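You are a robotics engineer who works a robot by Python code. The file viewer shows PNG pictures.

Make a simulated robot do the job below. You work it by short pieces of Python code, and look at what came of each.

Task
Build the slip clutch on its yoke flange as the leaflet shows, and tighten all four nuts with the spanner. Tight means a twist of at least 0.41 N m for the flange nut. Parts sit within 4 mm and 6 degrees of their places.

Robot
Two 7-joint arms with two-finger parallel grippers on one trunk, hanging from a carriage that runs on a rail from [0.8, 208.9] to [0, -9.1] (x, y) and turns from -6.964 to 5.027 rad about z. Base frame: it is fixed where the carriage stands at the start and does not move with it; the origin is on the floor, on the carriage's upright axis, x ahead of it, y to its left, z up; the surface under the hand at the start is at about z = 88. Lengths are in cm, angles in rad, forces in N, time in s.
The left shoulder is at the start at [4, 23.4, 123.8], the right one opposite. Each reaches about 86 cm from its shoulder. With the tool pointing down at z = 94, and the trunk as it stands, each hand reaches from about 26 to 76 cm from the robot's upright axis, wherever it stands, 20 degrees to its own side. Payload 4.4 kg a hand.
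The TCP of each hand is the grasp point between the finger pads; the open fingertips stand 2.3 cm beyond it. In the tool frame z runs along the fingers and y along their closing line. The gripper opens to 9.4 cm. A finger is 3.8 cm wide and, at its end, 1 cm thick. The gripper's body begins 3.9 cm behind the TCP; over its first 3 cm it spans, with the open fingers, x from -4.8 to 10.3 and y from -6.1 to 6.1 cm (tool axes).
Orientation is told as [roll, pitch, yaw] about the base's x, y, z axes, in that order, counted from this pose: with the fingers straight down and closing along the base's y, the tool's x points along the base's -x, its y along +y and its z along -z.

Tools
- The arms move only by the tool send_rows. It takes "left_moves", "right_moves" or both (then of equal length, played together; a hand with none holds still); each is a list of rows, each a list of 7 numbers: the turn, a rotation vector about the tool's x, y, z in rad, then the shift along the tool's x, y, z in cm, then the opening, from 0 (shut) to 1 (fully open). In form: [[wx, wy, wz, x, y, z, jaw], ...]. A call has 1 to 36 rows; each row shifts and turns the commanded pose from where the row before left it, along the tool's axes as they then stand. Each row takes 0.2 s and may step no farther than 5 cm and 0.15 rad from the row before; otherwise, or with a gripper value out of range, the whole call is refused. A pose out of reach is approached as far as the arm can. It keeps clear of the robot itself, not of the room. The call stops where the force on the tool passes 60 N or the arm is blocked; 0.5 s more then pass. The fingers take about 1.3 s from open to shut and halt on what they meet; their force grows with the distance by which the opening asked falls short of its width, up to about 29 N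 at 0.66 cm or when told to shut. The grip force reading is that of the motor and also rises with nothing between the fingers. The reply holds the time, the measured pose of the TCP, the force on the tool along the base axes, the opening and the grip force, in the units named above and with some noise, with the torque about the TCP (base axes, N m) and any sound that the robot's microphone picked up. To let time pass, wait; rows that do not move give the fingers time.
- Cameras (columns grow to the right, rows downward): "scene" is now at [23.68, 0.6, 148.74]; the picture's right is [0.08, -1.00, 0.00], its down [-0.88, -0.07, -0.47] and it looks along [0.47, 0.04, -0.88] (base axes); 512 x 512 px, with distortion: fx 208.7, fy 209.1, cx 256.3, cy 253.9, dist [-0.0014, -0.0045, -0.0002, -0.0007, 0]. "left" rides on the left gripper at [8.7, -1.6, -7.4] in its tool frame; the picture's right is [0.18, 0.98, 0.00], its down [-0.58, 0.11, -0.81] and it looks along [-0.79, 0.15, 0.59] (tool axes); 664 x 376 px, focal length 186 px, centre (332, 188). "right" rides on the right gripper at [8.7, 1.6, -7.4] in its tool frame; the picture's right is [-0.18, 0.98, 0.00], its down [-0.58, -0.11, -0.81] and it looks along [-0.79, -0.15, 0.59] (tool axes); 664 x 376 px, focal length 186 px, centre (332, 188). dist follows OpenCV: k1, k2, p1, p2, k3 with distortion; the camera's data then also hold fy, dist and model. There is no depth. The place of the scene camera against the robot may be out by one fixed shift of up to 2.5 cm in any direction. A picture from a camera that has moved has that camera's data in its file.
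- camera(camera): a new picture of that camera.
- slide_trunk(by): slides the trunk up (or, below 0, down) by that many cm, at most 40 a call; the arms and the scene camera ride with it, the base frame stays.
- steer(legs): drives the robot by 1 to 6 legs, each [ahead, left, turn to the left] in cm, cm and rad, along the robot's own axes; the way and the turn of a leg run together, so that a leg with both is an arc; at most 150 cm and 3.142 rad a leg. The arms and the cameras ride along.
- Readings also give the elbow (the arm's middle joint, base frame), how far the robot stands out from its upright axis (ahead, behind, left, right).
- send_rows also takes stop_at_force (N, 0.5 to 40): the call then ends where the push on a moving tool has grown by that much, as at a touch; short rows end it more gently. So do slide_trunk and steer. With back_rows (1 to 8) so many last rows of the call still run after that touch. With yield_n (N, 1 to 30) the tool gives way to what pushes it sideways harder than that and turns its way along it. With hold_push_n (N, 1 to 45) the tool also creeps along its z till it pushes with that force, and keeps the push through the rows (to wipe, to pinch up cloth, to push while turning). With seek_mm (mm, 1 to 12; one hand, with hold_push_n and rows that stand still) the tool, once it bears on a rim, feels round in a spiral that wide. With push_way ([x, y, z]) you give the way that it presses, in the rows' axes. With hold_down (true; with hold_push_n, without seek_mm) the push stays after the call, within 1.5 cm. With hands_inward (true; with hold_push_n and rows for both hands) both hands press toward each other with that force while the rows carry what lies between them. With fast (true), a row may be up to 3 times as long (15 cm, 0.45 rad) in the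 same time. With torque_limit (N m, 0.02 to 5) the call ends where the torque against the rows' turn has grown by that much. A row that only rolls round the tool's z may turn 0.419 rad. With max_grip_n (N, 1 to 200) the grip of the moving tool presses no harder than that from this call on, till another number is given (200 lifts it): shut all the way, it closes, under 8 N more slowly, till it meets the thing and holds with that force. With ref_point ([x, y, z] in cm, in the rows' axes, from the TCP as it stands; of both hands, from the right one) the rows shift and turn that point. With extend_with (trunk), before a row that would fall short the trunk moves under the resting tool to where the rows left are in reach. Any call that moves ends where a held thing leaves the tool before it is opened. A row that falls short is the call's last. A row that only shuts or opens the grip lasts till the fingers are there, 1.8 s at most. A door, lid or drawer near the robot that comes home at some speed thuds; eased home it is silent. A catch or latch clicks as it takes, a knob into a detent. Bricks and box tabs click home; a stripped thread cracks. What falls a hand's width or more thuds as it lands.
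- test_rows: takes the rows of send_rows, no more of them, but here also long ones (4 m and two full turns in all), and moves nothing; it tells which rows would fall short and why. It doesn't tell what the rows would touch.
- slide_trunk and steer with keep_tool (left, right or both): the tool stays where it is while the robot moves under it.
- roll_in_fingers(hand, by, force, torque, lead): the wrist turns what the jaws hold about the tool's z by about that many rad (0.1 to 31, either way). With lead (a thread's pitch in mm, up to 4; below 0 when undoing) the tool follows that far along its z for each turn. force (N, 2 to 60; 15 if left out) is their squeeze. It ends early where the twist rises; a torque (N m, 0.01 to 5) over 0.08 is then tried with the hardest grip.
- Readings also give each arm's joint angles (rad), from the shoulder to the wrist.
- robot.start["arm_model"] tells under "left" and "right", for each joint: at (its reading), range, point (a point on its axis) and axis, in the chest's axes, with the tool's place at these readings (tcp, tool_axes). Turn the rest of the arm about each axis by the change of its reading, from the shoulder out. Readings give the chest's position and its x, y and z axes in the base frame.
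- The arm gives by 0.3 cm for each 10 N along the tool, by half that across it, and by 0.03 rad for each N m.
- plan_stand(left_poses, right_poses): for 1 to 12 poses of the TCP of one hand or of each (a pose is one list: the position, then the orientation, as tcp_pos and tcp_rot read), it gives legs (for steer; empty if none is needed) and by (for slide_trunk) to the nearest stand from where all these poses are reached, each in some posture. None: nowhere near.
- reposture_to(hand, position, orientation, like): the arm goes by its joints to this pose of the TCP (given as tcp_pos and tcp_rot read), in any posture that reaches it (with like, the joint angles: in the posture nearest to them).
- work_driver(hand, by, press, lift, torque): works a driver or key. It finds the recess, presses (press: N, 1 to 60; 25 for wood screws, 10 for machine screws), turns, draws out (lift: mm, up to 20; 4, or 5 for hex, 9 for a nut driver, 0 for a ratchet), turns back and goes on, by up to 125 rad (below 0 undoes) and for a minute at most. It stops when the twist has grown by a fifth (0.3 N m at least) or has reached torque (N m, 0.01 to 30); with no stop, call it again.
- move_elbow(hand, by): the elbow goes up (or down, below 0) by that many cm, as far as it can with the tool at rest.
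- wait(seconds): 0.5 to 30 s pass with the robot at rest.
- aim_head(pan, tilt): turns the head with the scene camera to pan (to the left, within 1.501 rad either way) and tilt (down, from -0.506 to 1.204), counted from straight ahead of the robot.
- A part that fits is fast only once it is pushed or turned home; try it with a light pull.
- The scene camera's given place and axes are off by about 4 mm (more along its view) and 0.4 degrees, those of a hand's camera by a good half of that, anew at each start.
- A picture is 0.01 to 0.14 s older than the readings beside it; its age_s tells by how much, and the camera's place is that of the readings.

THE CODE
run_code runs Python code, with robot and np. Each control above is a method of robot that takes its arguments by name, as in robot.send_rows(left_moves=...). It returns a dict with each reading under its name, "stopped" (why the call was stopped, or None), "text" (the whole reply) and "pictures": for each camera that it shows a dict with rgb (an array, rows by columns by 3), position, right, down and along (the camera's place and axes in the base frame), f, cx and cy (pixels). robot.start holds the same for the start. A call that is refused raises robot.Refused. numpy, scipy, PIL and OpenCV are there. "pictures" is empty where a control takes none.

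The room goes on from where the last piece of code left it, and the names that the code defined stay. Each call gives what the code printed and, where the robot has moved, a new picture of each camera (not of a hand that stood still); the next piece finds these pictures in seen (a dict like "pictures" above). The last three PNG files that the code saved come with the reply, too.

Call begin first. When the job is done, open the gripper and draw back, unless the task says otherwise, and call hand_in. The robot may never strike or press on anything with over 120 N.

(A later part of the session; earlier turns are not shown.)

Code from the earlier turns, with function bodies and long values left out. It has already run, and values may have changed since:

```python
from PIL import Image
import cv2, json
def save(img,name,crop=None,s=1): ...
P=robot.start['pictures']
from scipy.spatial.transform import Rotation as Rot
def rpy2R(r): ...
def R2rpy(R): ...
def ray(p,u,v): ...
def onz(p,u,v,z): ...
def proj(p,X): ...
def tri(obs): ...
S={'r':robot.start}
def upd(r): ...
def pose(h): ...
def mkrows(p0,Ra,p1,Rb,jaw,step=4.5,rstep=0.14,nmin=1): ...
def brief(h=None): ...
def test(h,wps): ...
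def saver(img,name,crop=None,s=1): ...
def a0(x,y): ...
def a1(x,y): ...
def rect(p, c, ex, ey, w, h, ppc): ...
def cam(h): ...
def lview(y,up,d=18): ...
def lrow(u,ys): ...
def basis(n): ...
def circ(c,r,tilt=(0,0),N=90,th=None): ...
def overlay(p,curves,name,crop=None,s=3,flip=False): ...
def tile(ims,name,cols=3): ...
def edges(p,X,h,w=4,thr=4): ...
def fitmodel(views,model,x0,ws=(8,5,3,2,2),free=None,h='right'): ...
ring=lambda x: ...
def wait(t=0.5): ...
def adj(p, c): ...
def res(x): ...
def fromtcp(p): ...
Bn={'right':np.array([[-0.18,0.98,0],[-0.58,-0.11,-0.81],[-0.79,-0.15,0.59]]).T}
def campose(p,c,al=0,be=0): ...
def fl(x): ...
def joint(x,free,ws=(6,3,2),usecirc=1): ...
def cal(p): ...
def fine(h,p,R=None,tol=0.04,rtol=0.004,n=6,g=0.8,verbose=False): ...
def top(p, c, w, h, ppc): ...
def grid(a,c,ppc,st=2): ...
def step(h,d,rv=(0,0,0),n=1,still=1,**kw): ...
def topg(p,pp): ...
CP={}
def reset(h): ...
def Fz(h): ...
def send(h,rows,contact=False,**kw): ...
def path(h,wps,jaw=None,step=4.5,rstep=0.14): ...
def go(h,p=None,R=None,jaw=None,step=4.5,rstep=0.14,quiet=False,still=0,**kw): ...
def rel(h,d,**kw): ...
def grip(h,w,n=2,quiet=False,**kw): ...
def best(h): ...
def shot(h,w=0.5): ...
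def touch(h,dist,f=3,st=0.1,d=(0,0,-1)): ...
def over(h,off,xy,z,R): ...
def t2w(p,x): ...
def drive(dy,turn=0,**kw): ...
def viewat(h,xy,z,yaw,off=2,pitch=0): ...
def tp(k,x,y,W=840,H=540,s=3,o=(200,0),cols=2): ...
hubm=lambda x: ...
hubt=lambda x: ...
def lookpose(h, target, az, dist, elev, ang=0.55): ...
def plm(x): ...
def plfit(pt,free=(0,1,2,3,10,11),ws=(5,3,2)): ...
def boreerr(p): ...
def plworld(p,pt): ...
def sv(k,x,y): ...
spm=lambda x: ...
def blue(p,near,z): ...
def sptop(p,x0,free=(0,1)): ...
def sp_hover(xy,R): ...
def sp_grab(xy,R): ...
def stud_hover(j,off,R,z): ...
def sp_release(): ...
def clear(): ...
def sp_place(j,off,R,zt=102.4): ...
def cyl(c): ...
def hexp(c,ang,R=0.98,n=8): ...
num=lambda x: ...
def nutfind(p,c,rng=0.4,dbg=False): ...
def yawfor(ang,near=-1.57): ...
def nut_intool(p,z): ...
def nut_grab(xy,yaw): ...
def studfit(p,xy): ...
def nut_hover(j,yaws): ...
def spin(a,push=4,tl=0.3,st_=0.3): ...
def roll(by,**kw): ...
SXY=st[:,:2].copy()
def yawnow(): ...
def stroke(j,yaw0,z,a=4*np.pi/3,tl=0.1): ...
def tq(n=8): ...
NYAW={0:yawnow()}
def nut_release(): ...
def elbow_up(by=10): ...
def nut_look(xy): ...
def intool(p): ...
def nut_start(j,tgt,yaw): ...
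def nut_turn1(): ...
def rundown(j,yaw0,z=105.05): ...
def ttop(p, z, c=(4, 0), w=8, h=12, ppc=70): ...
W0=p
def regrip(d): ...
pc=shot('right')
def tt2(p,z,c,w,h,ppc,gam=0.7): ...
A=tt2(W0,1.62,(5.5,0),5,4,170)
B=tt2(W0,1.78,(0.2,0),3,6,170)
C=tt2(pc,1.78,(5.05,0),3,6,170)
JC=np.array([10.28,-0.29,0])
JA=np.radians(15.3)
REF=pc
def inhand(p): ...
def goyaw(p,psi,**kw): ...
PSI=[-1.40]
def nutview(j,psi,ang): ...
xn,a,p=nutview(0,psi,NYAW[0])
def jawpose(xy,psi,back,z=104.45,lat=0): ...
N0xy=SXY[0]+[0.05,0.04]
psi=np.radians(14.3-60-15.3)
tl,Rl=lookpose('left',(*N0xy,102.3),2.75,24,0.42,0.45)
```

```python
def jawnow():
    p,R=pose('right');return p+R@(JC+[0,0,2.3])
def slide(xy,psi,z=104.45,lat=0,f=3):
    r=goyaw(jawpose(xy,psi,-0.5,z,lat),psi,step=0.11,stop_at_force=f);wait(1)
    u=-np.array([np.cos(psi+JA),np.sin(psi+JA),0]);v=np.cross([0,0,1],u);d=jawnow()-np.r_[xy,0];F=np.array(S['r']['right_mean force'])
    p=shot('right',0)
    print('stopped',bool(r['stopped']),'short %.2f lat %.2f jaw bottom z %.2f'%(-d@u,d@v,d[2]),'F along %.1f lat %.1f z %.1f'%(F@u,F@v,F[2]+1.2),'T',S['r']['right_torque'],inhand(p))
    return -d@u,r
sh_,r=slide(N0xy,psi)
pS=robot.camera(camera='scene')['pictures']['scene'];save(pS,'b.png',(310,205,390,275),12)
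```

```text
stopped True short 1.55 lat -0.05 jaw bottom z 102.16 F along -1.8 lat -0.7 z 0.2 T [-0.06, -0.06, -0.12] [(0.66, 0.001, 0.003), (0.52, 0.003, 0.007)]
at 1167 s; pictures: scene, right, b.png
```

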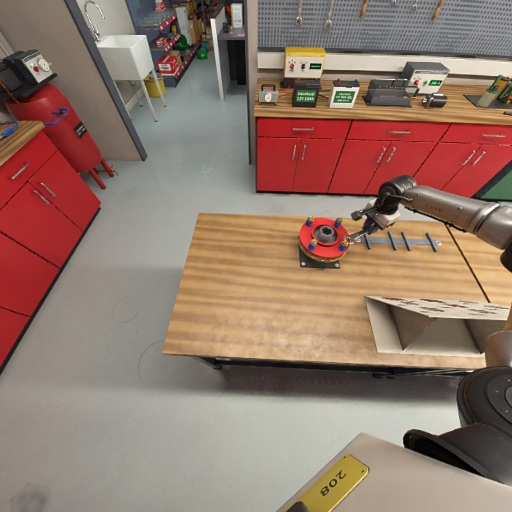

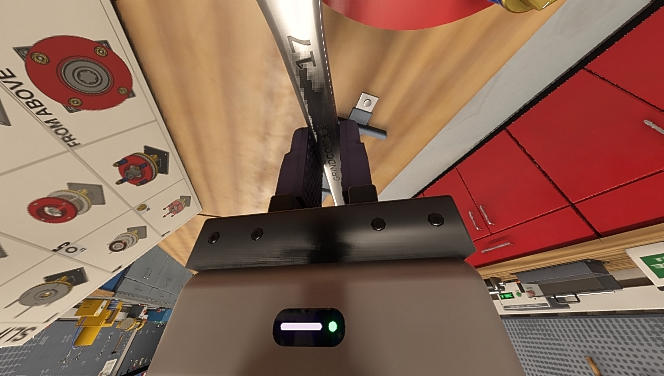

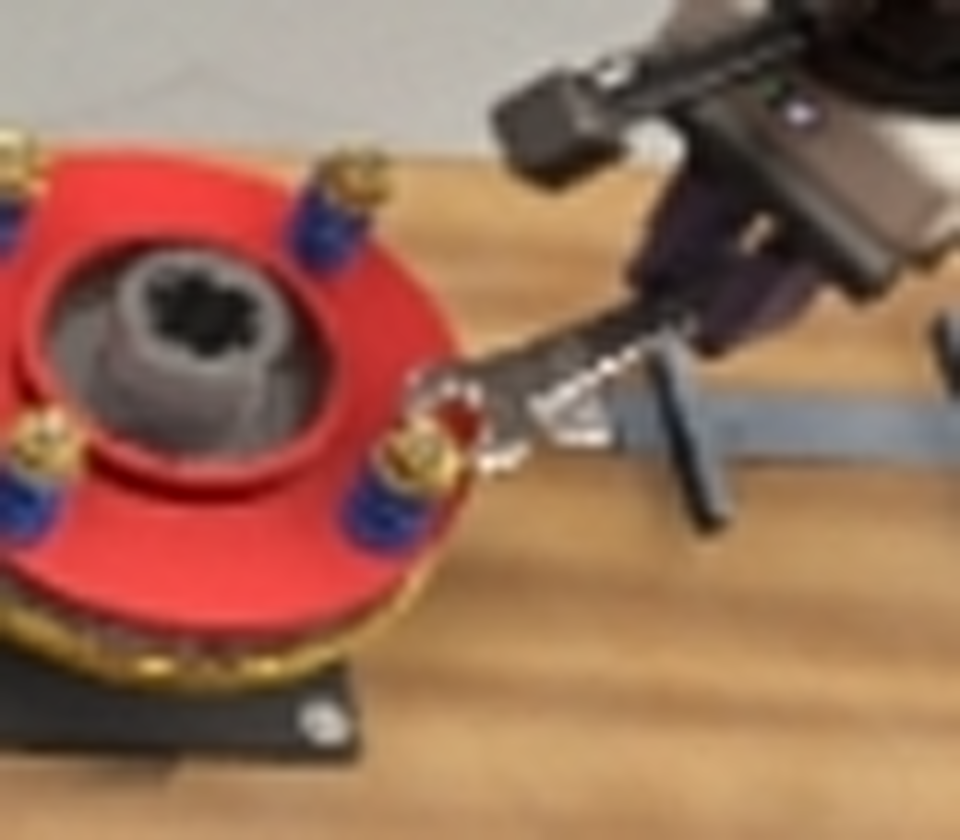

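```python
def retry(xy,psi,lat,back=2.2,z=104.45,f=3.5):
    goyaw(jawpose(xy,psi,back,z,lat),psi,step=0.25)
    return slide(xy,psi,z,lat,f)
sh_,r=retry(N0xy,psi,-0.14)
```

```text
stopped True short -0.10 lat -0.18 jaw bottom z 102.18 F along -1.0 lat 2.0 z 0.5 T [0.01, 0.03, 0.2] [(0.63, -0.0, -0.001), (0.51, 0.002, 0.006)]
at 1174 s; pictures: scene, right
```

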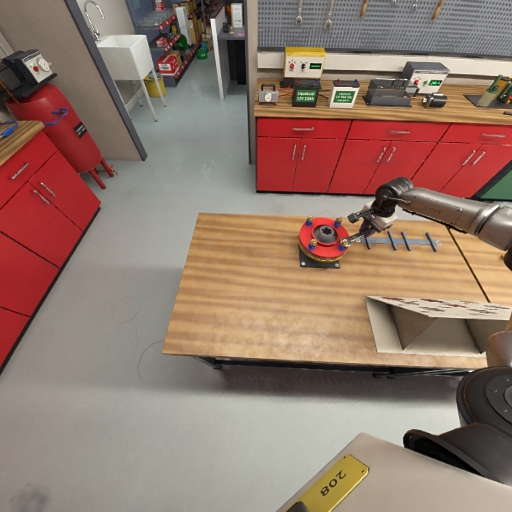

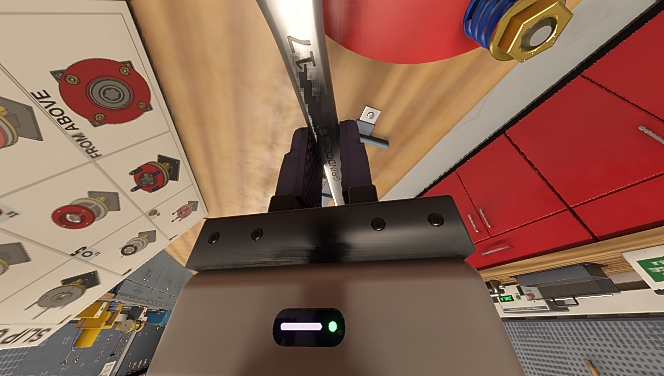

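```python
FB=np.array([-0.07,0.0,-1.21])
def twist(xy,n=2):
    T=[];F=[]
    for i in range(n):
        wait(0.5);T.append(S['r']['right_torque'][2]);F.append(S['r']['right_mean force'])
    F=np.mean(F,0)-FB;r=(pose('right')[0][:2]-xy)/100
    return np.mean(T)+r[0]*F[1]-r[1]*F[0],np.mean(T),F
LOG={}
def tighten(j,xy,steps,da=0.03,goal=0.55,z=104.45):
    log=LOG.setdefault(j,[])
    for k in range(steps):
        psi=PSI[0]-da
        r=goyaw(jawpose(PIV[0],psi,0,z),psi,step=0.16,stop_at_force=9,contact=True)
        if r['stopped']: print(r['stopped']);PSI[0]=psi+((yawnow()-psi+np.pi)%(2*np.pi)-np.pi)
        t,Tz,F=twist(xy);u=-np.array([np.cos(psi+JA),np.sin(psi+JA),0]);v=np.cross([0,0,1],u)
        log.append((PSI[0],t));print('psi %.1f meas %.1f twist %.2f  Tz %.2f along %.1f lat %.1f z %.1f'%(np.degrees(PSI[0]),np.degrees(yawnow()),t,Tz,F@u,F@v,F[2]))
        if F@u>-0.7: PIV[0]=PIV[0]+0.03*u[:2]
        if F@u<-4: PIV[0]=PIV[0]-0.04*u[:2]
        if abs(Tz)>0.25: PIV[0]=PIV[0]+0.04*np.sign(Tz)*v[:2]
        if t>goal or r['stopped']: break
    print(inhand(shot('right',0)),clear())
u=-np.array([np.cos(psi+JA),np.sin(psi+JA),0]);v=np.cross([0,0,1],u)
PIV=[(CP['right'][0]+CP['right'][1]@JC+0.05*v)[:2]];print(PIV,N0xy)
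tighten(0,N0xy,10)
```

```text
[array([64.52 ,  2.297])] [64.5   2.15]
psi -62.7 meas -62.5 twist 0.02  Tz 0.10 along -0.7 lat 1.0 z -0.4
psi -64.4 meas -64.5 twist 0.04  Tz -0.10 along -2.5 lat -0.8 z -0.3
psi -66.2 meas -66.2 twist 0.06  Tz -0.12 along -1.9 lat -1.3 z 0.9
psi -67.9 meas -67.8 twist 0.05  Tz 0.12 along -2.5 lat 1.3 z -0.1
psi -69.6 meas -69.6 twist 0.01  Tz -0.03 along -3.6 lat 0.5 z 0.4
psi -71.3 meas -71.5 twist 0.02  Tz -0.04 along -2.4 lat -0.1 z -0.6
psi -73.0 meas -73.0 twist 0.01  Tz 0.01 along -3.0 lat 0.7 z -0.7
psi -74.8 meas -74.9 twist 0.04  Tz -0.05 along -3.6 lat -0.0 z 0.6
psi -76.5 meas -76.3 twist 0.04  Tz 0.14 along -1.4 lat 1.3 z 0.9
psi -78.2 meas -77.9 twist 0.08  Tz 0.17 along -0.0 lat 0.9 z 0.6
[(0.86, 0.0, -0.01), (0.86, -0.0, 0.0)] 19.0
at 1193 s; pictures: scene, right
```

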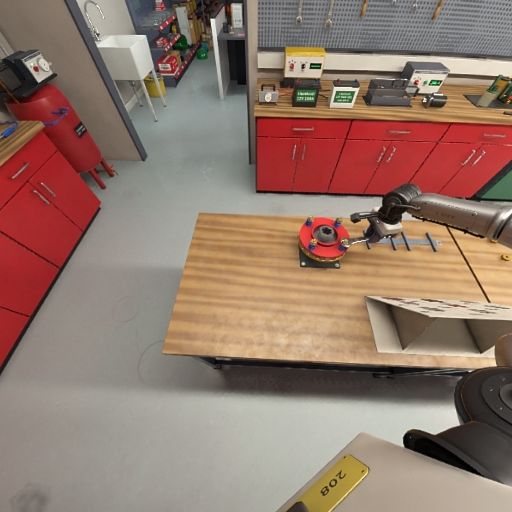

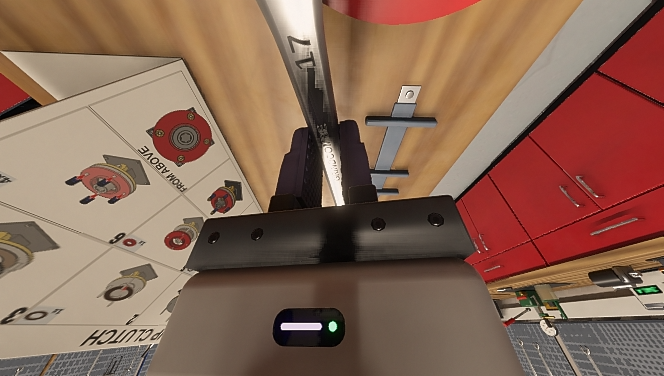

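```python
tighten(0,N0xy,14)
```

```text
psi -79.9 meas -80.0 twist 0.03  Tz -0.11 along -2.6 lat -0.8 z 0.4
psi -81.6 meas -81.8 twist 0.05  Tz -0.15 along -3.3 lat -1.2 z 1.1
psi -83.3 meas -83.4 twist 0.08  Tz -0.01 along -2.8 lat -0.2 z -0.2
psi -85.1 meas -85.1 twist 0.05  Tz -0.04 along -0.5 lat -0.7 z 0.4
psi -86.8 meas -86.7 twist 0.02  Tz -0.14 along -2.5 lat -1.1 z -1.2
psi -88.5 meas -88.4 twist 0.14  Tz -0.07 along -3.5 lat -1.3 z 0.3
psi -90.2 meas -90.0 twist 0.08  Tz -0.01 along -5.0 lat 0.3 z 1.0
psi -91.9 meas -91.9 twist 0.11  Tz 0.01 along -4.3 lat -0.0 z 0.9
psi -93.7 meas -93.9 twist 0.17  Tz -0.13 along -4.4 lat -1.9 z -0.5
psi -95.4 meas -95.3 twist 0.13  Tz -0.11 along -2.3 lat -1.9 z -0.0
psi -97.1 meas -97.1 twist 0.13  Tz -0.01 along -2.5 lat -0.9 z -0.7
psi -98.8 meas -98.8 twist 0.14  Tz -0.06 along -2.4 lat -1.4 z -0.9
psi -100.5 meas -100.4 twist 0.14  Tz 0.00 along -2.6 lat -0.8 z 0.8
psi -102.3 meas -102.2 twist 0.12  Tz -0.08 along -3.4 lat -1.2 z -1.5
[(0.83, -0.001, -0.005), (0.59, 0.0, -0.004)] 19.7
at 1218 s; pictures: scene, right
```

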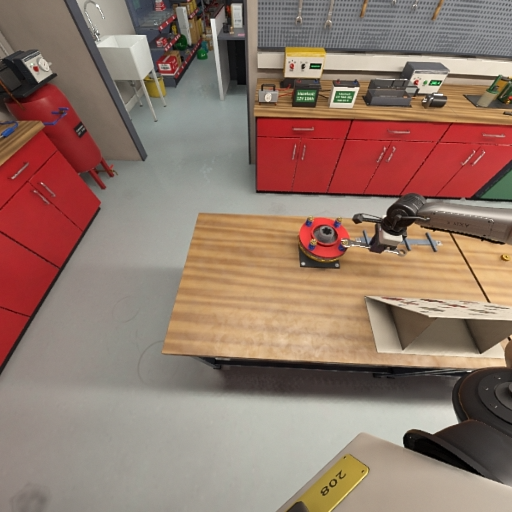

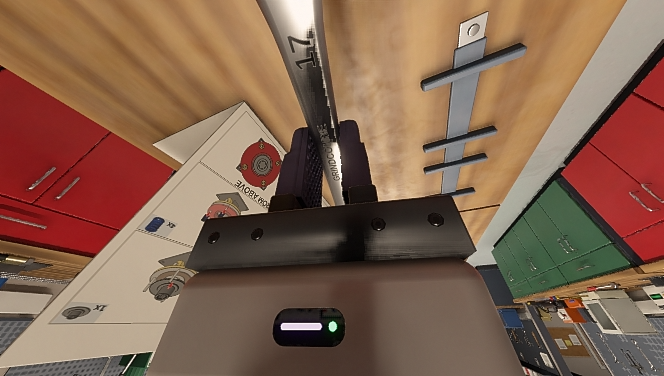

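```python
def tighten(j,xy,steps,da=0.05,goal=0.55,z=104.45,lim=-99):
    log=LOG.setdefault(j,[])
    for k in range(steps):
        psi=PSI[0]-da
        if psi<lim: print('end of swing');break
        r=goyaw(jawpose(PIV[0],psi,0,z),psi,step=0.27,stop_at_force=10,contact=True)
        F=np.array(r['right_wrist_force'])-FB;rr=(pose('right')[0][:2]-xy)/100;ti=r['right_torque'][2]+rr[0]*F[1]-rr[1]*F[0]
        if r['stopped']: print(r['stopped']);PSI[0]=psi+((yawnow()-psi+np.pi)%(2*np.pi)-np.pi)
        t,Tz,F=twist(xy);u=-np.array([np.cos(psi+JA),np.sin(psi+JA),0]);v=np.cross([0,0,1],u)
        log.append((PSI[0],t,ti));print('psi %.1f meas %.1f first %.2f twist %.2f  Tz %.2f along %.1f lat %.1f z %.1f'%(np.degrees(PSI[0]),np.degrees(yawnow()),ti,t,Tz,F@u,F@v,F[2]))
        if F@u>-0.7: PIV[0]=PIV[0]+0.03*u[:2]
        if F@u<-4: PIV[0]=PIV[0]-0.04*u[:2]
        if abs(Tz)>0.25: PIV[0]=PIV[0]+0.04*np.sign(Tz)*v[:2]
        if t>goal or r['stopped']: break
    print(inhand(shot('right',0)),clear())
tighten(0,N0xy,12)
```

```text
psi -105.1 meas -105.0 first 0.05 twist 0.14  Tz -0.15 along -2.2 lat -2.4 z -1.8
psi -108.0 meas -108.2 first 0.19 twist 0.13  Tz -0.23 along -3.2 lat -3.0 z 0.2
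psi -110.8 meas -111.0 first 0.29 twist 0.15  Tz -0.21 along -1.4 lat -3.3 z -0.7
psi -113.7 meas -113.8 first 0.39 twist 0.21  Tz -0.07 along -4.0 lat -1.8 z 0.9
psi -116.6 meas -116.7 first 0.32 twist 0.19  Tz -0.15 along -1.4 lat -3.2 z -0.1
psi -119.4 meas -119.6 first 0.31 twist 0.21  Tz -0.15 along -0.9 lat -3.5 z -1.4
psi -122.3 meas -122.5 first 0.21 twist 0.26  Tz -0.11 along -2.3 lat -3.2 z -0.0
psi -125.2 meas -125.4 first 0.37 twist 0.21  Tz -0.18 along -1.4 lat -3.6 z -1.2
psi -128.0 meas -128.2 first 0.27 twist 0.24  Tz -0.33 along -2.0 lat -5.3 z -0.7
psi -130.9 meas -131.0 first 0.22 twist 0.20  Tz -0.28 along -1.3 lat -4.6 z -1.7
psi -133.8 meas -134.1 first 0.34 twist 0.22  Tz -0.26 along -0.2 lat -4.8 z -2.4
psi -136.6 meas -136.7 first 0.39 twist 0.31  Tz -0.15 along -1.8 lat -4.3 z -0.3
[(0.88, 0.005, 0.01), (0.84, 0.004, 0.004)] 18.6
at 1240 s; pictures: scene, right
```

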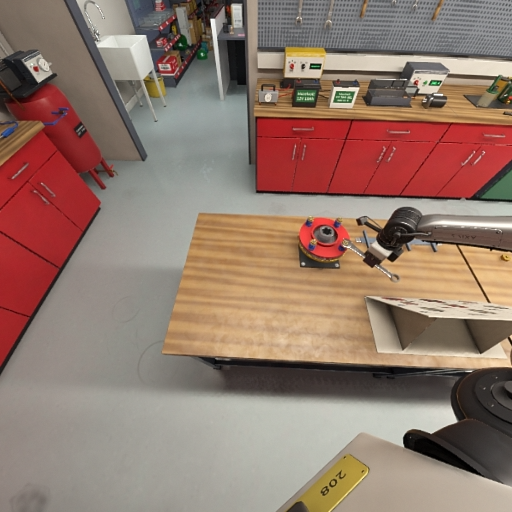

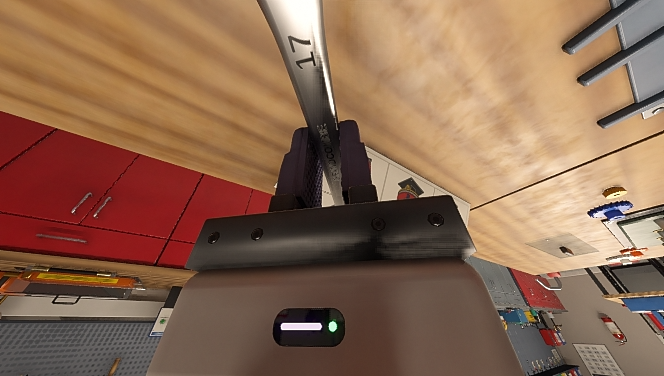

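```python
tighten(0,N0xy,14,goal=0.52,z=104.4)
```

```text
psi -139.5 meas -139.5 first 0.30 twist 0.25  Tz -0.21 along -1.4 lat -4.3 z 0.2
psi -142.4 meas -142.3 first 0.46 twist 0.34  Tz -0.11 along 0.6 lat -4.7 z -0.6
psi -145.2 meas -145.2 first 0.39 twist 0.30  Tz -0.18 along -1.9 lat -4.4 z 0.4
psi -148.1 meas -148.0 first 0.45 twist 0.30  Tz -0.09 along -1.5 lat -3.6 z 1.0
psi -151.0 meas -151.1 first 0.46 twist 0.32  Tz -0.25 along -1.6 lat -5.3 z 0.1
psi -153.8 meas -154.0 first 0.39 twist 0.29  Tz -0.26 along -0.8 lat -5.4 z -0.5
psi -156.7 meas -156.8 first 0.44 twist 0.31  Tz -0.07 along -2.7 lat -3.3 z 0.4
psi -159.5 meas -160.0 first 0.53 twist 0.33  Tz -0.21 along 0.2 lat -5.5 z -1.8
psi -162.4 meas -162.7 first 0.39 twist 0.34  Tz -0.25 along 1.2 lat -6.4 z -2.7
psi -165.3 meas -165.4 first 0.35 twist 0.34  Tz -0.23 along 0.9 lat -6.0 z -0.5
psi -168.1 meas -168.3 first 0.47 twist 0.33  Tz -0.28 along -0.4 lat -6.1 z -1.4
psi -171.0 meas -171.1 first 0.37 twist 0.34  Tz -0.20 along -1.4 lat -5.2 z -1.4
psi -173.9 meas -173.8 first 0.57 twist 0.43  Tz -0.14 along -3.7 lat -5.0 z 0.4
psi -176.7 meas -177.0 first 0.58 twist 0.38  Tz -0.29 along -1.8 lat -6.4 z 0.4
[(0.88, 0.004, 0.01), (0.64, 0.005, 0.005)] 17.1
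at 1265 s; pictures: scene, right
```

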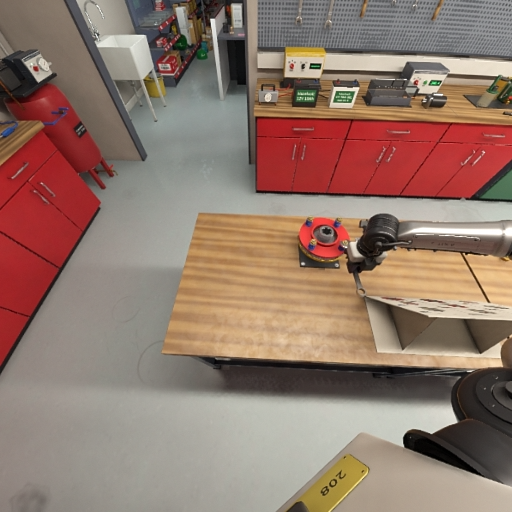

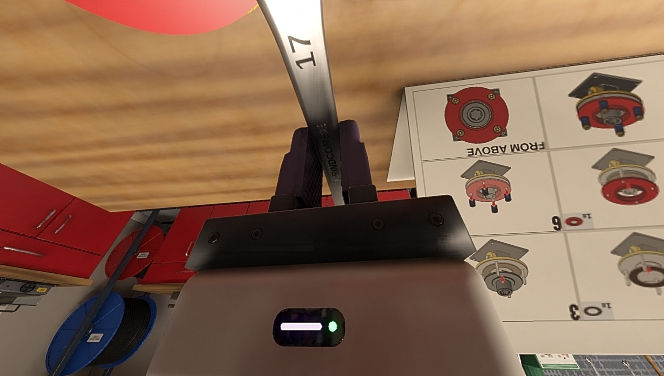

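```python
tighten(0,N0xy,11,goal=0.52,z=104.38)
L=np.array([l for l in LOG[0] if len(l)==3]);print(np.polyfit(np.degrees(L[:,0]),L[:,1],1),np.polyfit(np.degrees(L[:,0]),L[:,2],1))
```

```text
psi -179.6 meas -179.9 first 0.59 twist 0.37  Tz -0.30 along -1.1 lat -6.7 z 0.8
psi -182.5 meas 177.3 first 0.57 twist 0.36  Tz -0.17 along -0.7 lat -5.3 z 0.4
psi -185.3 meas 174.7 first 0.52 twist 0.44  Tz -0.12 along -2.2 lat -5.1 z 1.6
psi -188.2 meas 171.8 first 0.51 twist 0.43  Tz -0.10 along -1.7 lat -4.9 z 1.4
psi -191.1 meas 168.9 first 0.46 twist 0.35  Tz -0.15 along 0.4 lat -5.2 z -0.9
psi -193.9 meas 165.8 first 0.55 twist 0.32  Tz -0.22 along 1.1 lat -5.8 z -1.1
psi -196.8 meas 162.9 first 0.40 twist 0.39  Tz -0.34 along -2.2 lat -6.9 z 1.7
psi -199.7 meas 160.4 first 0.69 twist 0.38  Tz -0.18 along -0.9 lat -5.5 z 0.9
psi -202.5 meas 157.2 first 0.55 twist 0.41  Tz -0.34 along -0.4 lat -7.6 z -0.5
psi -205.4 meas 154.0 first 0.55 twist 0.39  Tz -0.27 along -2.5 lat -6.1 z 2.3
psi -208.3 meas 151.4 first 0.51 twist 0.39  Tz -0.24 along -2.2 lat -5.9 z 2.0
[(0.74, -0.008, 0.01), (0.81, 0.004, 0.004)] 16.6
[-0.002 -0.084] [-0.003 -0.128]
at 1285 s; pictures: scene, right
```

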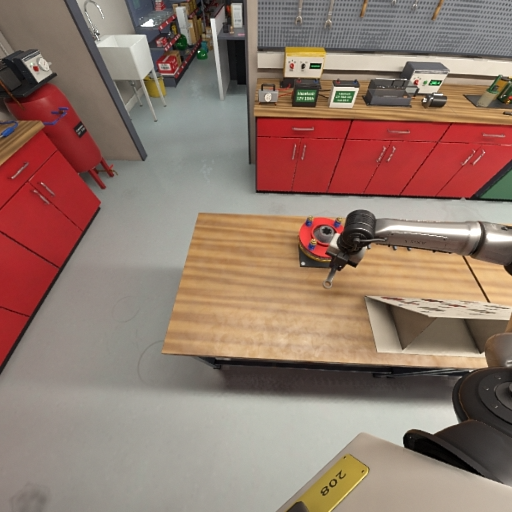

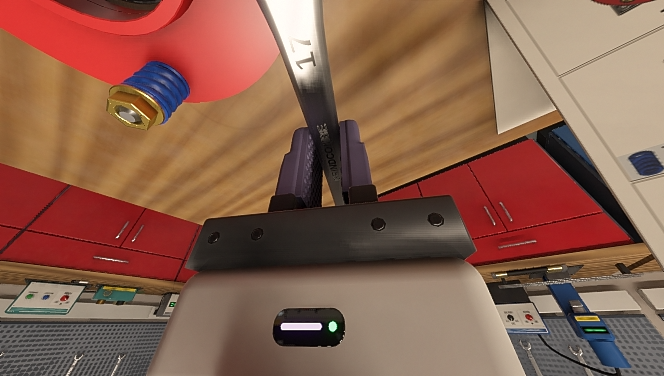

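```python
def inst(xy):
    r=S['r'];F=np.array(r['right_wrist_force'])-FB;rr=(pose('right')[0][:2]-xy)/100;return r['right_torque'][2]+rr[0]*F[1]-rr[1]*F[0]
print([round(float(twist(N0xy,1)[0]),2) for i in range(4)])
psi=PSI[0]-0.04
r=goyaw(jawpose(PIV[0],psi,0,104.42),psi,step=0.22,stop_at_force=11,contact=True)
print(round(inst(N0xy),2),[round(float(twist(N0xy,1)[0]),2) for i in range(16)],np.degrees(yawnow()))
```

```text
[0.26, 0.24, 0.2, 0.24]
0.63 [0.47, 0.37, 0.29, 0.28, 0.23, 0.2, 0.19, 0.17, 0.15, 0.15, 0.07, 0.13, 0.08, 0.19, 0.15, 0.15] 149.02632251352713
at 1296 s; pictures: scene, right
```

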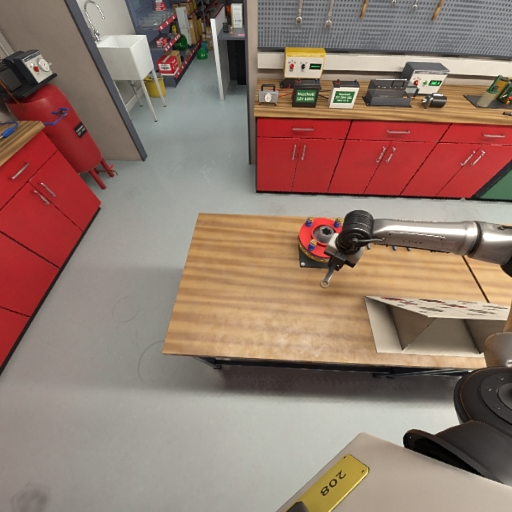

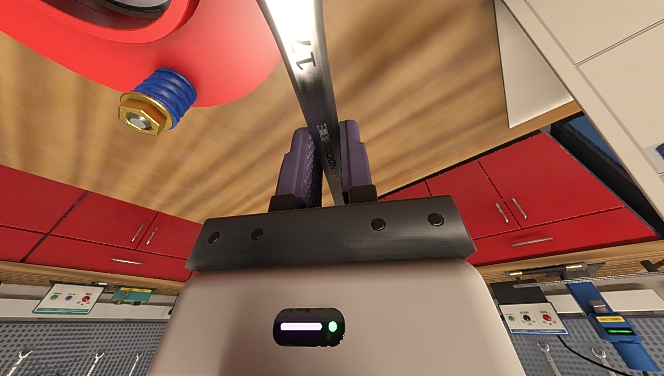

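```python
def disengage(z=104.42):
    psi=PSI[0]+0.03
    goyaw(jawpose(PIV[0],psi,0,z),psi,step=0.2,contact=True)
    r=goyaw(jawpose(PIV[0],psi,3.0,z+0.05),psi,step=0.2,stop_at_force=7,contact=True);assert not r['stopped'],r['stopped']
    rel('right',(0,0,108.3-CP['right'][0][2]),step=1,quiet=True);brief('right')
END={0:PSI[0]}
disengage()
xn,a,p=nutview(0,PSI[0],END[0]+JA);tile([a,ttop(p,1.7,(4,0),5,8,80)],'a.png')
```

```text
right p [ 52.69   7.77 108.32] r [-0.002  0.003  2.644] F [0.4, -0.2, -0.8] T [-0.02, 0.02, 0.01] w 1.74 g 28.5 q [ 0.7   1.46 -1.05  2.17 -1.84  1.33  1.81] t 1302.0 
fit [ 64.481   1.99  102.7     0.84    0.98    0.5  ] med 0.2 n 33
nut 0 offset [ 0.031 -0.12 ] corner deg 48.10891947785752 expected 44.75801547085541 inhand [(0.72, -0.018, 0.002), (0.83, 0.002, 0.002)] clear 17.1
at 1304 s; pictures: scene, right, a.png
```

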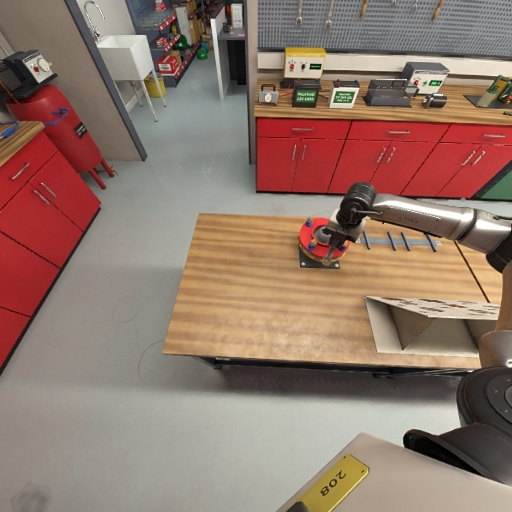

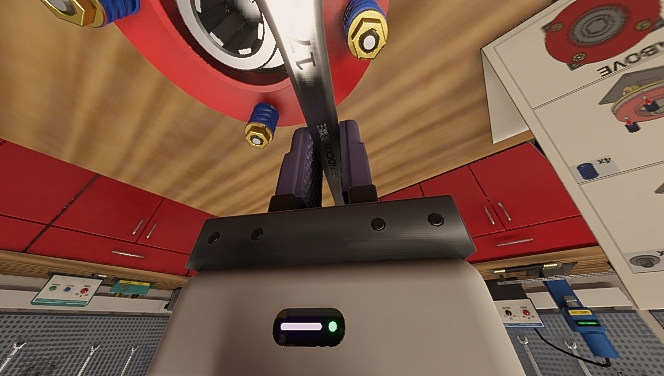

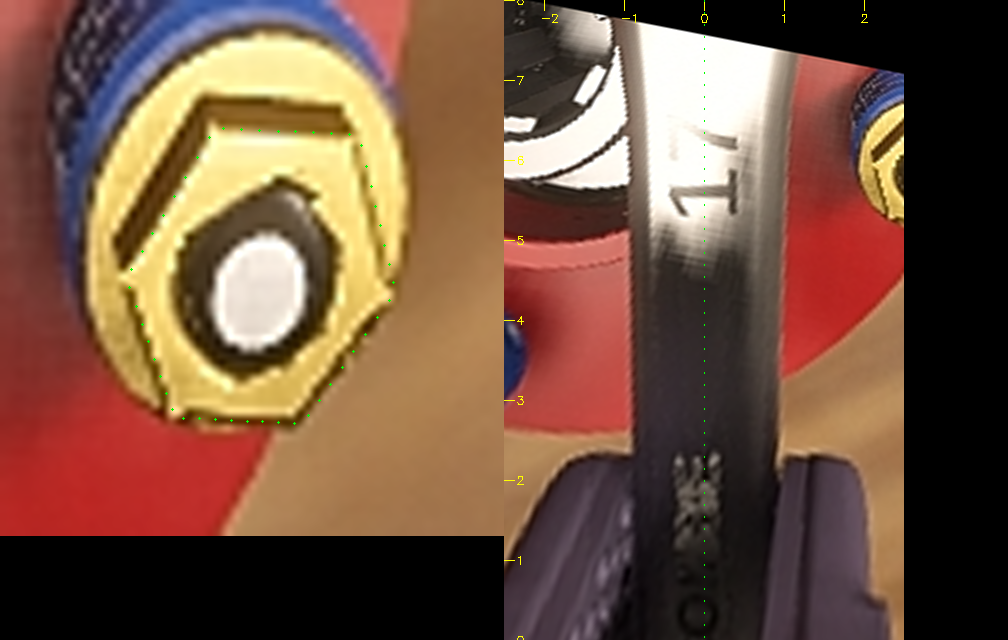

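```python
rel('right',(0,0,2),quiet=True)
drive(12,0.2);PSI[0]=PSI[0]+((yawnow()-PSI[0]+np.pi)%(2*np.pi)-np.pi);print(np.degrees(PSI[0]),clear())
upd(robot.aim_head(pan=-1.1,tilt=1.0))
psi=np.radians(133.7-360)
xn,a,p=nutview(2,psi,NYAW[2]);tile([a,ttop(p,1.7,(4,0),5,8,80)],'a.png');brief('right')
def swingtest(xy,p0,p1):
    wps=[(jawpose(xy,p0,3.2,108),(0,0,p0)),(jawpose(xy,p0,3.2),(0,0,p0))]+[(jawpose(xy,v,0),(0,0,v)) for v in np.arange(p0,p1,-np.radians(10))]
    test('right',wps)
swingtest(SXY[2],psi,psi-np.radians(101))
```

```text
None [0.07, 34.92, 0.788]
left p [ 14.34  90.17 135.65] r [-0.001  0.001  0.794] F [-0.1, 0.7, 0.7] T [0.0, -0.02, 0.01] w 9.39 g 0.0 q [ 1.53  0.89 -1.09  1.83 -1.48  2.01 -2.19] t 1307.1 
right p [ 63.92  31.85 110.08] r [0.    0.001 2.846] F [1.1, 0.2, -2.1] T [0.0, 0.01, -0.01] w 1.74 g 29.5 q [ 0.78  1.36 -0.98  1.87 -1.77  1.44  1.56] t 1307.1 
-196.93621150576766 23.6
fit [ 75.607  13.047 102.7     0.573   0.98    0.5  ] med 0.27 n 29
nut 2 offset [ 0.017 -0.093] corner deg 32.85148299177072 expected 28.968325203515008 inhand [(0.74, -0.011, -0.006), (0.81, 0.004, 0.003)] clear 23.1
right p [ 74.69  18.75 108.29] r [-0.001  0.     2.336] F [-0.4, 0.0, -1.6] T [0.02, 0.0, 0.0] w 1.74 g 28.4 q [ 0.7   1.47 -0.96  1.46 -1.62  1.3   1.57] t 1310.7 
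every row is in reach
at 1311 s; pictures: scene, right, left, a.png
```

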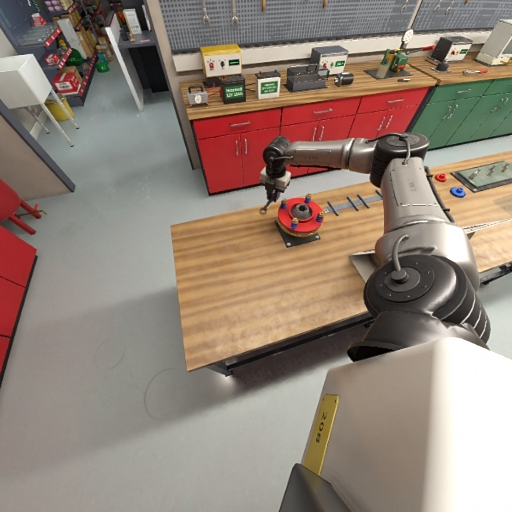

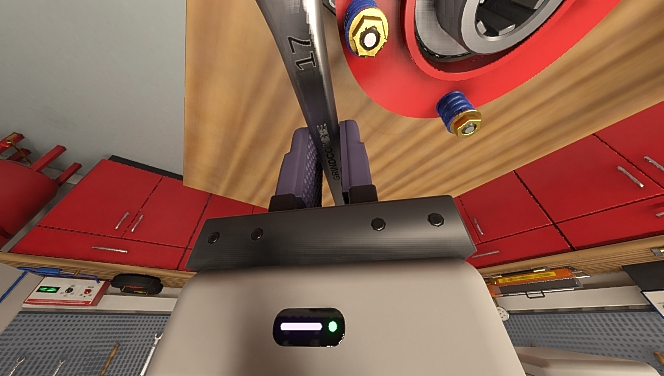

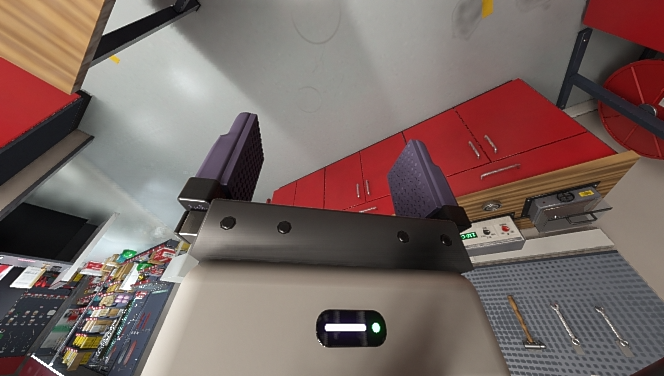

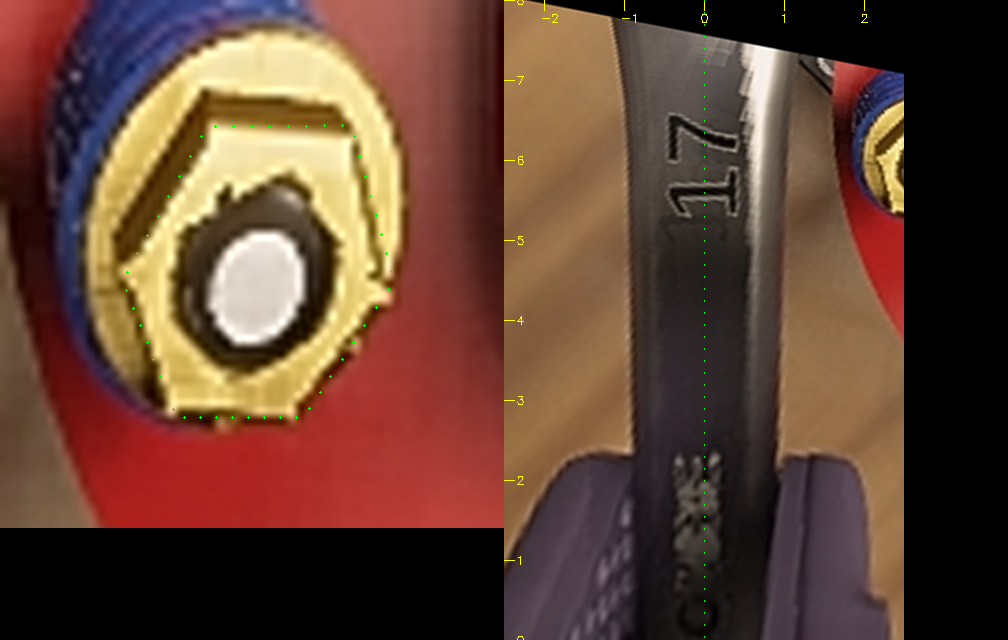

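```python
def engage(xy,psi,z=104.45):
    goyaw(jawpose(xy,psi,3.2,108.3),psi);r=goyaw(jawpose(xy,psi,3.2,z),psi,step=0.8,stop_at_force=4);assert not r['stopped']
    lat=0
    u=-np.array([np.cos(psi+JA),np.sin(psi+JA),0]);v=np.cross([0,0,1],u)
    for k in range(5):
        sh,r=slide(xy,psi,z,lat,3.5) if k==0 else retry(xy,psi,lat,z=z)
        F=np.array(S['r']['right_mean force'])-FB
        if r['stopped'] and sh<0.3:
            PIV[0]=(CP['right'][0]+CP['right'][1]@JC+0.02*(F@v)*v)[:2];return True
        if not r['stopped']: return False
        lat+=0.11*(np.sign(F@v) if abs(F@v)>0.2 else (-1)**k)
    return False
psi=np.radians(31-15.3+120-360);X2=xn[:2].copy()
ok=engage(X2,psi);print(ok)
```

```text
stopped True short 0.73 lat -0.10 jaw bottom z 102.19 F along -0.1 lat 0.0 z -0.4 T [0.02, 0.0, -0.04] [(0.75, -0.01, -0.006), (0.81, 0.005, 0.003)]
stopped True short 1.82 lat 0.20 jaw bottom z 102.13 F along -2.2 lat -1.3 z 0.1 T [-0.04, 0.01, -0.26] [(0.75, -0.01, -0.003), (0.8, 0.006, 0.004)]
stopped True short 1.73 lat 0.05 jaw bottom z 102.19 F along -1.0 lat -1.0 z 0.1 T [0.04, 0.08, -0.2] [(0.75, -0.01, -0.003), (0.81, 0.005, 0.003)]
stopped True short 0.77 lat 0.00 jaw bottom z 102.17 F along 0.1 lat 0.0 z -0.0 T [-0.02, -0.03, 0.04] [(0.75, -0.01, -0.006), (0.81, 0.005, 0.002)]
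stopped True short 1.82 lat -0.41 jaw bottom z 102.12 F along -1.0 lat 1.2 z 0.1 T [0.03, -0.03, 0.09] [(0.76, 0.001, -0.012), (0.8, 0.006, 0.001)]
False
at 1339 s; pictures: scene, right
```

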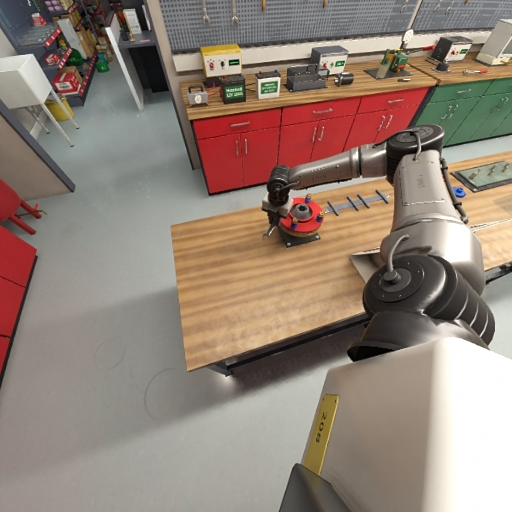

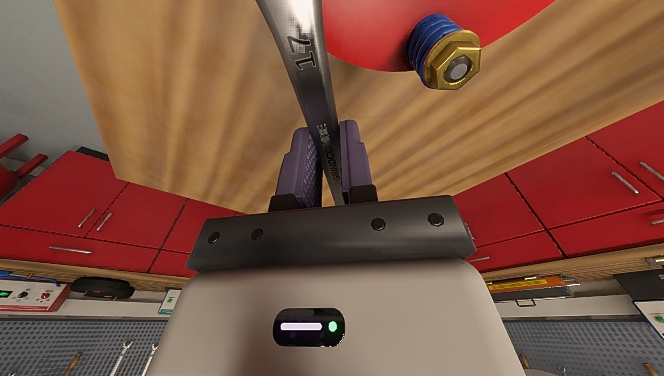

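```python
import inspect
psi=np.radians(-224.3)
sh,r=retry(X2,psi,-0.05,f=5.5)
print(r['text'][:900])
```

```text
stopped True short -0.03 lat -0.05 jaw bottom z 102.33 F along -2.8 lat 1.2 z 0.0 T [0.03, 0.03, 0.08] [(0.77, 0.002, -0.006), (0.8, 0.008, 0.002)]
time_s: 1345.2
left_tcp_pos: [14.31, 90.2, 135.66]
left_tcp_rot: [-0.001, 0.001, 0.794]
left_wrist_force: [0.8, -0.1, -0.3]
left_torque: [0.0, 0.0, -0.01]
left_width: 9.39
left_gripper_force: 0.1
left_joint angles: [1.529, 0.888, -1.086, 1.827, -1.477, 2.014, -2.189]
left_elbow: [-15.16, 91.56, 137.18]
right_tcp_pos: [68.07, 19.97, 104.68]
right_tcp_rot: [-0.002, -0.005, 2.365]
right_wrist_force: [-1.4, 3.0, -1.4]
right_torque: [0.02, 0.02, 0.0]
right_width: 1.74
right_gripper_force: 28.8
right_joint angles: [0.564, 1.538, -1.005, 1.693, -1.658, 1.134, 1.735]
right_elbow: [48.89, -2.33, 134.81]
right joints allow a turn about the tool's z of: [1.222, -4.712]
trunk travel left (down, up): [-50.9, 26.1]
robot x, y, heading: [0.07, 34.92, 0.788]
stands out: [54.7, 9.4, 58.9, 70.5]
chest position: [0.21, 34.88, 137.11]
chest axes: [[0.7017, 0.7124, 0.0], [-0.7124, 0.7017, 0.0005], [0.0003, -
at 1346 s; pictures: scene, right
```

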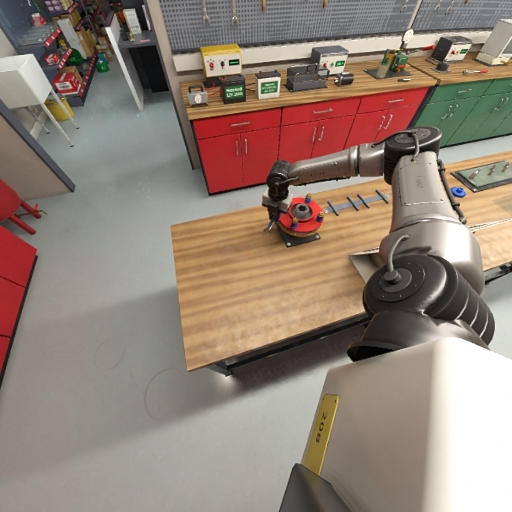

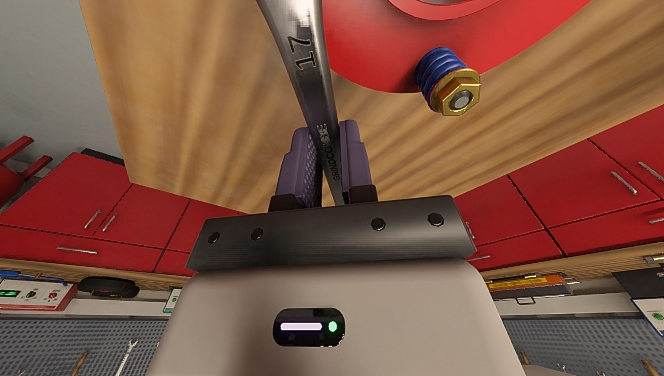

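```python
print(CP['right'][0],pose('right')[0],JC)
u=-np.array([np.cos(psi+JA),np.sin(psi+JA),0]);v=np.cross([0,0,1],u)
F=np.array(S['r']['right_mean force'])-FB
PIV[0]=(CP['right'][0]+CP['right'][1]@JC+0.02*(F@v)*v)[:2];print(PIV[0],X2)
r=goyaw(jawpose(PIV[0],psi,0,104.42),psi,step=0.1,stop_at_force=6,contact=True);print(r['stopped'])
print(twist(X2),pose('right'),jawnow())
tighten(2,X2,8,z=104.42)
```

```text
[ 68.07  19.97 104.68] [ 68.07  19.97 104.68] [10.28 -0.29  0.  ]
[75.618 12.993] [75.607 13.047]
None
(np.float64(-0.017641240406325115), np.float64(-0.19), array([-2.695,  0.2  ,  0.455])) (array([ 68.09,  20.  , 104.2 ]), array([[ 0.714, -0.7  , -0.003],
       [-0.7  , -0.714, -0.009],
       [ 0.004,  0.008, -1.   ]])) [ 75.627  12.99  101.939]
psi -227.2 meas 132.5 first -0.05 twist 0.01  Tz -0.12 along -2.5 lat -0.7 z 1.1
psi -230.0 meas 129.8 first 0.22 twist 0.12  Tz -0.10 along 0.7 lat -2.3 z 1.1
psi -232.9 meas 127.0 first 0.14 twist 0.10  Tz -0.11 along 1.8 lat -2.7 z -0.9
psi -235.8 meas 124.2 first 0.20 twist 0.04  Tz -0.21 along -0.3 lat -2.4 z -0.8
psi -238.6 meas 121.0 first 0.21 twist 0.10  Tz -0.23 along -2.9 lat -2.7 z -0.1
psi -241.5 meas 118.5 first 0.14 twist 0.13  Tz -0.19 along -2.6 lat -2.6 z 1.1
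psi -244.4 meas 115.6 first 0.26 twist 0.11  Tz -0.17 along -0.7 lat -2.6 z -0.0
psi -247.2 meas 112.5 first 0.17 twist 0.04  Tz -0.18 along -1.7 lat -1.9 z -0.5
[(0.83, -0.006, -0.003), (0.79, 0.007, 0.004)] 22.3
at 1363 s; pictures: scene, right
```

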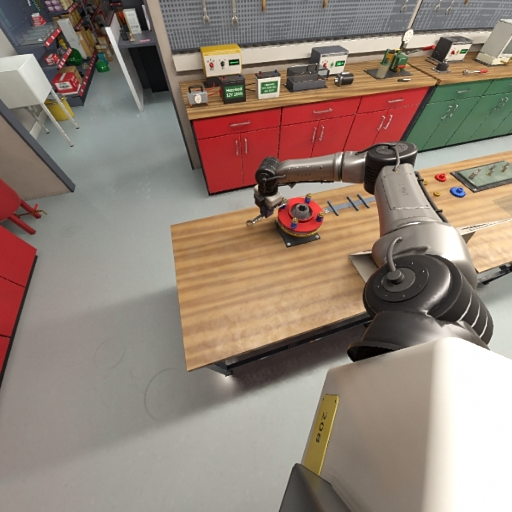

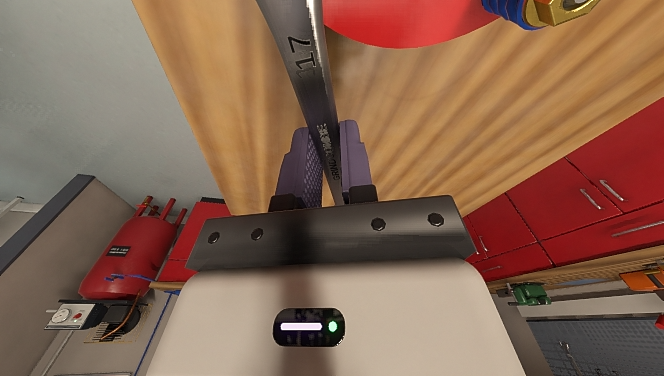

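```python
tighten(2,X2,12,z=104.42,lim=np.radians(-314));print(S['r']['right_joint angles'],pose('right')[0])
```

```text
psi -250.1 meas 109.5 first 0.22 twist 0.21  Tz -0.31 along -2.6 lat -4.6 z 0.3
psi -252.9 meas 106.9 first 0.28 twist 0.15  Tz -0.28 along -2.6 lat -3.7 z -0.8
psi -255.8 meas 104.0 first 0.28 twist 0.12  Tz -0.10 along -2.5 lat -1.7 z -0.8
psi -258.7 meas 101.1 first 0.27 twist 0.15  Tz -0.16 along -3.0 lat -2.5 z 0.2
psi -261.5 meas 98.3 first 0.25 twist 0.15  Tz -0.21 along -2.9 lat -3.0 z -0.7
psi -264.4 meas 95.2 first 0.20 twist 0.16  Tz -0.19 along -1.5 lat -3.2 z -0.3
psi -267.3 meas 92.4 first 0.28 twist 0.20  Tz -0.23 along -1.3 lat -3.9 z -1.4
psi -270.1 meas 89.2 first 0.21 twist 0.22  Tz -0.34 along -0.2 lat -5.7 z -0.2
psi -273.0 meas 86.5 first 0.27 twist 0.20  Tz -0.21 along -0.1 lat -4.1 z -0.8
psi -275.9 meas 83.9 first 0.41 twist 0.23  Tz -0.24 along -1.3 lat -4.4 z -1.5
psi -278.7 meas 80.7 first 0.39 twist 0.25  Tz -0.28 along -1.7 lat -5.0 z 0.4
psi -281.6 meas 78.1 first 0.29 twist 0.24  Tz -0.30 along -1.5 lat -5.0 z 0.5
[(0.83, -0.004, 0.005), (0.76, 0.009, 0.005)] 22.9
[0.719, 1.262, -0.906, 1.267, -1.751, 1.354, 2.513] [ 77.32  23.13 104.22]
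at 1385 s; pictures: scene, right
```

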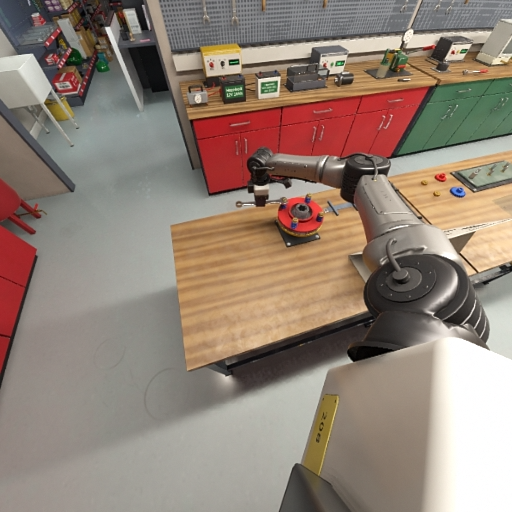

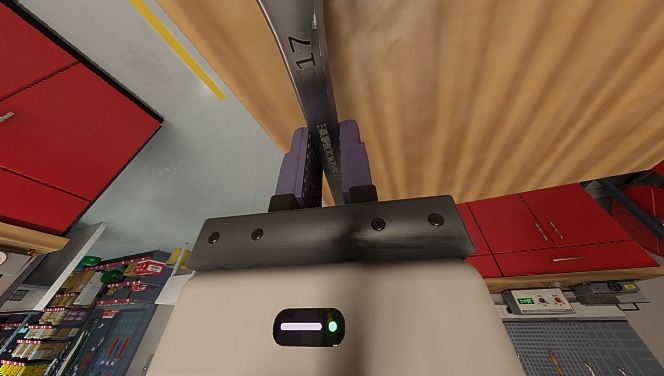

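```python
tighten(2,X2,7,z=104.42,lim=np.radians(-314));print(S['r']['right_joint angles'],pose('right')[0])
```

```text
psi -284.5 meas 75.2 first 0.36 twist 0.23  Tz -0.29 along -1.2 lat -4.9 z -0.1
psi -287.3 meas 72.4 first 0.39 twist 0.23  Tz -0.19 along -2.3 lat -3.7 z 1.9
psi -290.2 meas 69.4 first 0.35 twist 0.30  Tz -0.33 along -2.1 lat -5.8 z 0.4
psi -293.1 meas 66.7 first 0.52 twist 0.24  Tz -0.12 along -1.9 lat -3.2 z -0.1
psi -295.9 meas 63.6 first 0.19 twist 0.25  Tz -0.31 along -0.6 lat -5.5 z 2.0
psi -298.8 meas 61.1 first 0.45 twist 0.30  Tz -0.15 along -0.5 lat -4.5 z 0.1
psi -301.6 meas 57.9 first 0.25 twist 0.26  Tz -0.33 along -1.6 lat -5.5 z 0.2
[(0.87, -0.008, 0.002), (0.75, 0.008, 0.004)] 24.0
[0.773, 1.196, -0.883, 1.08, -1.775, 1.386, 2.73] [ 80.66  21.93 104.17]
at 1398 s; pictures: scene, right
```

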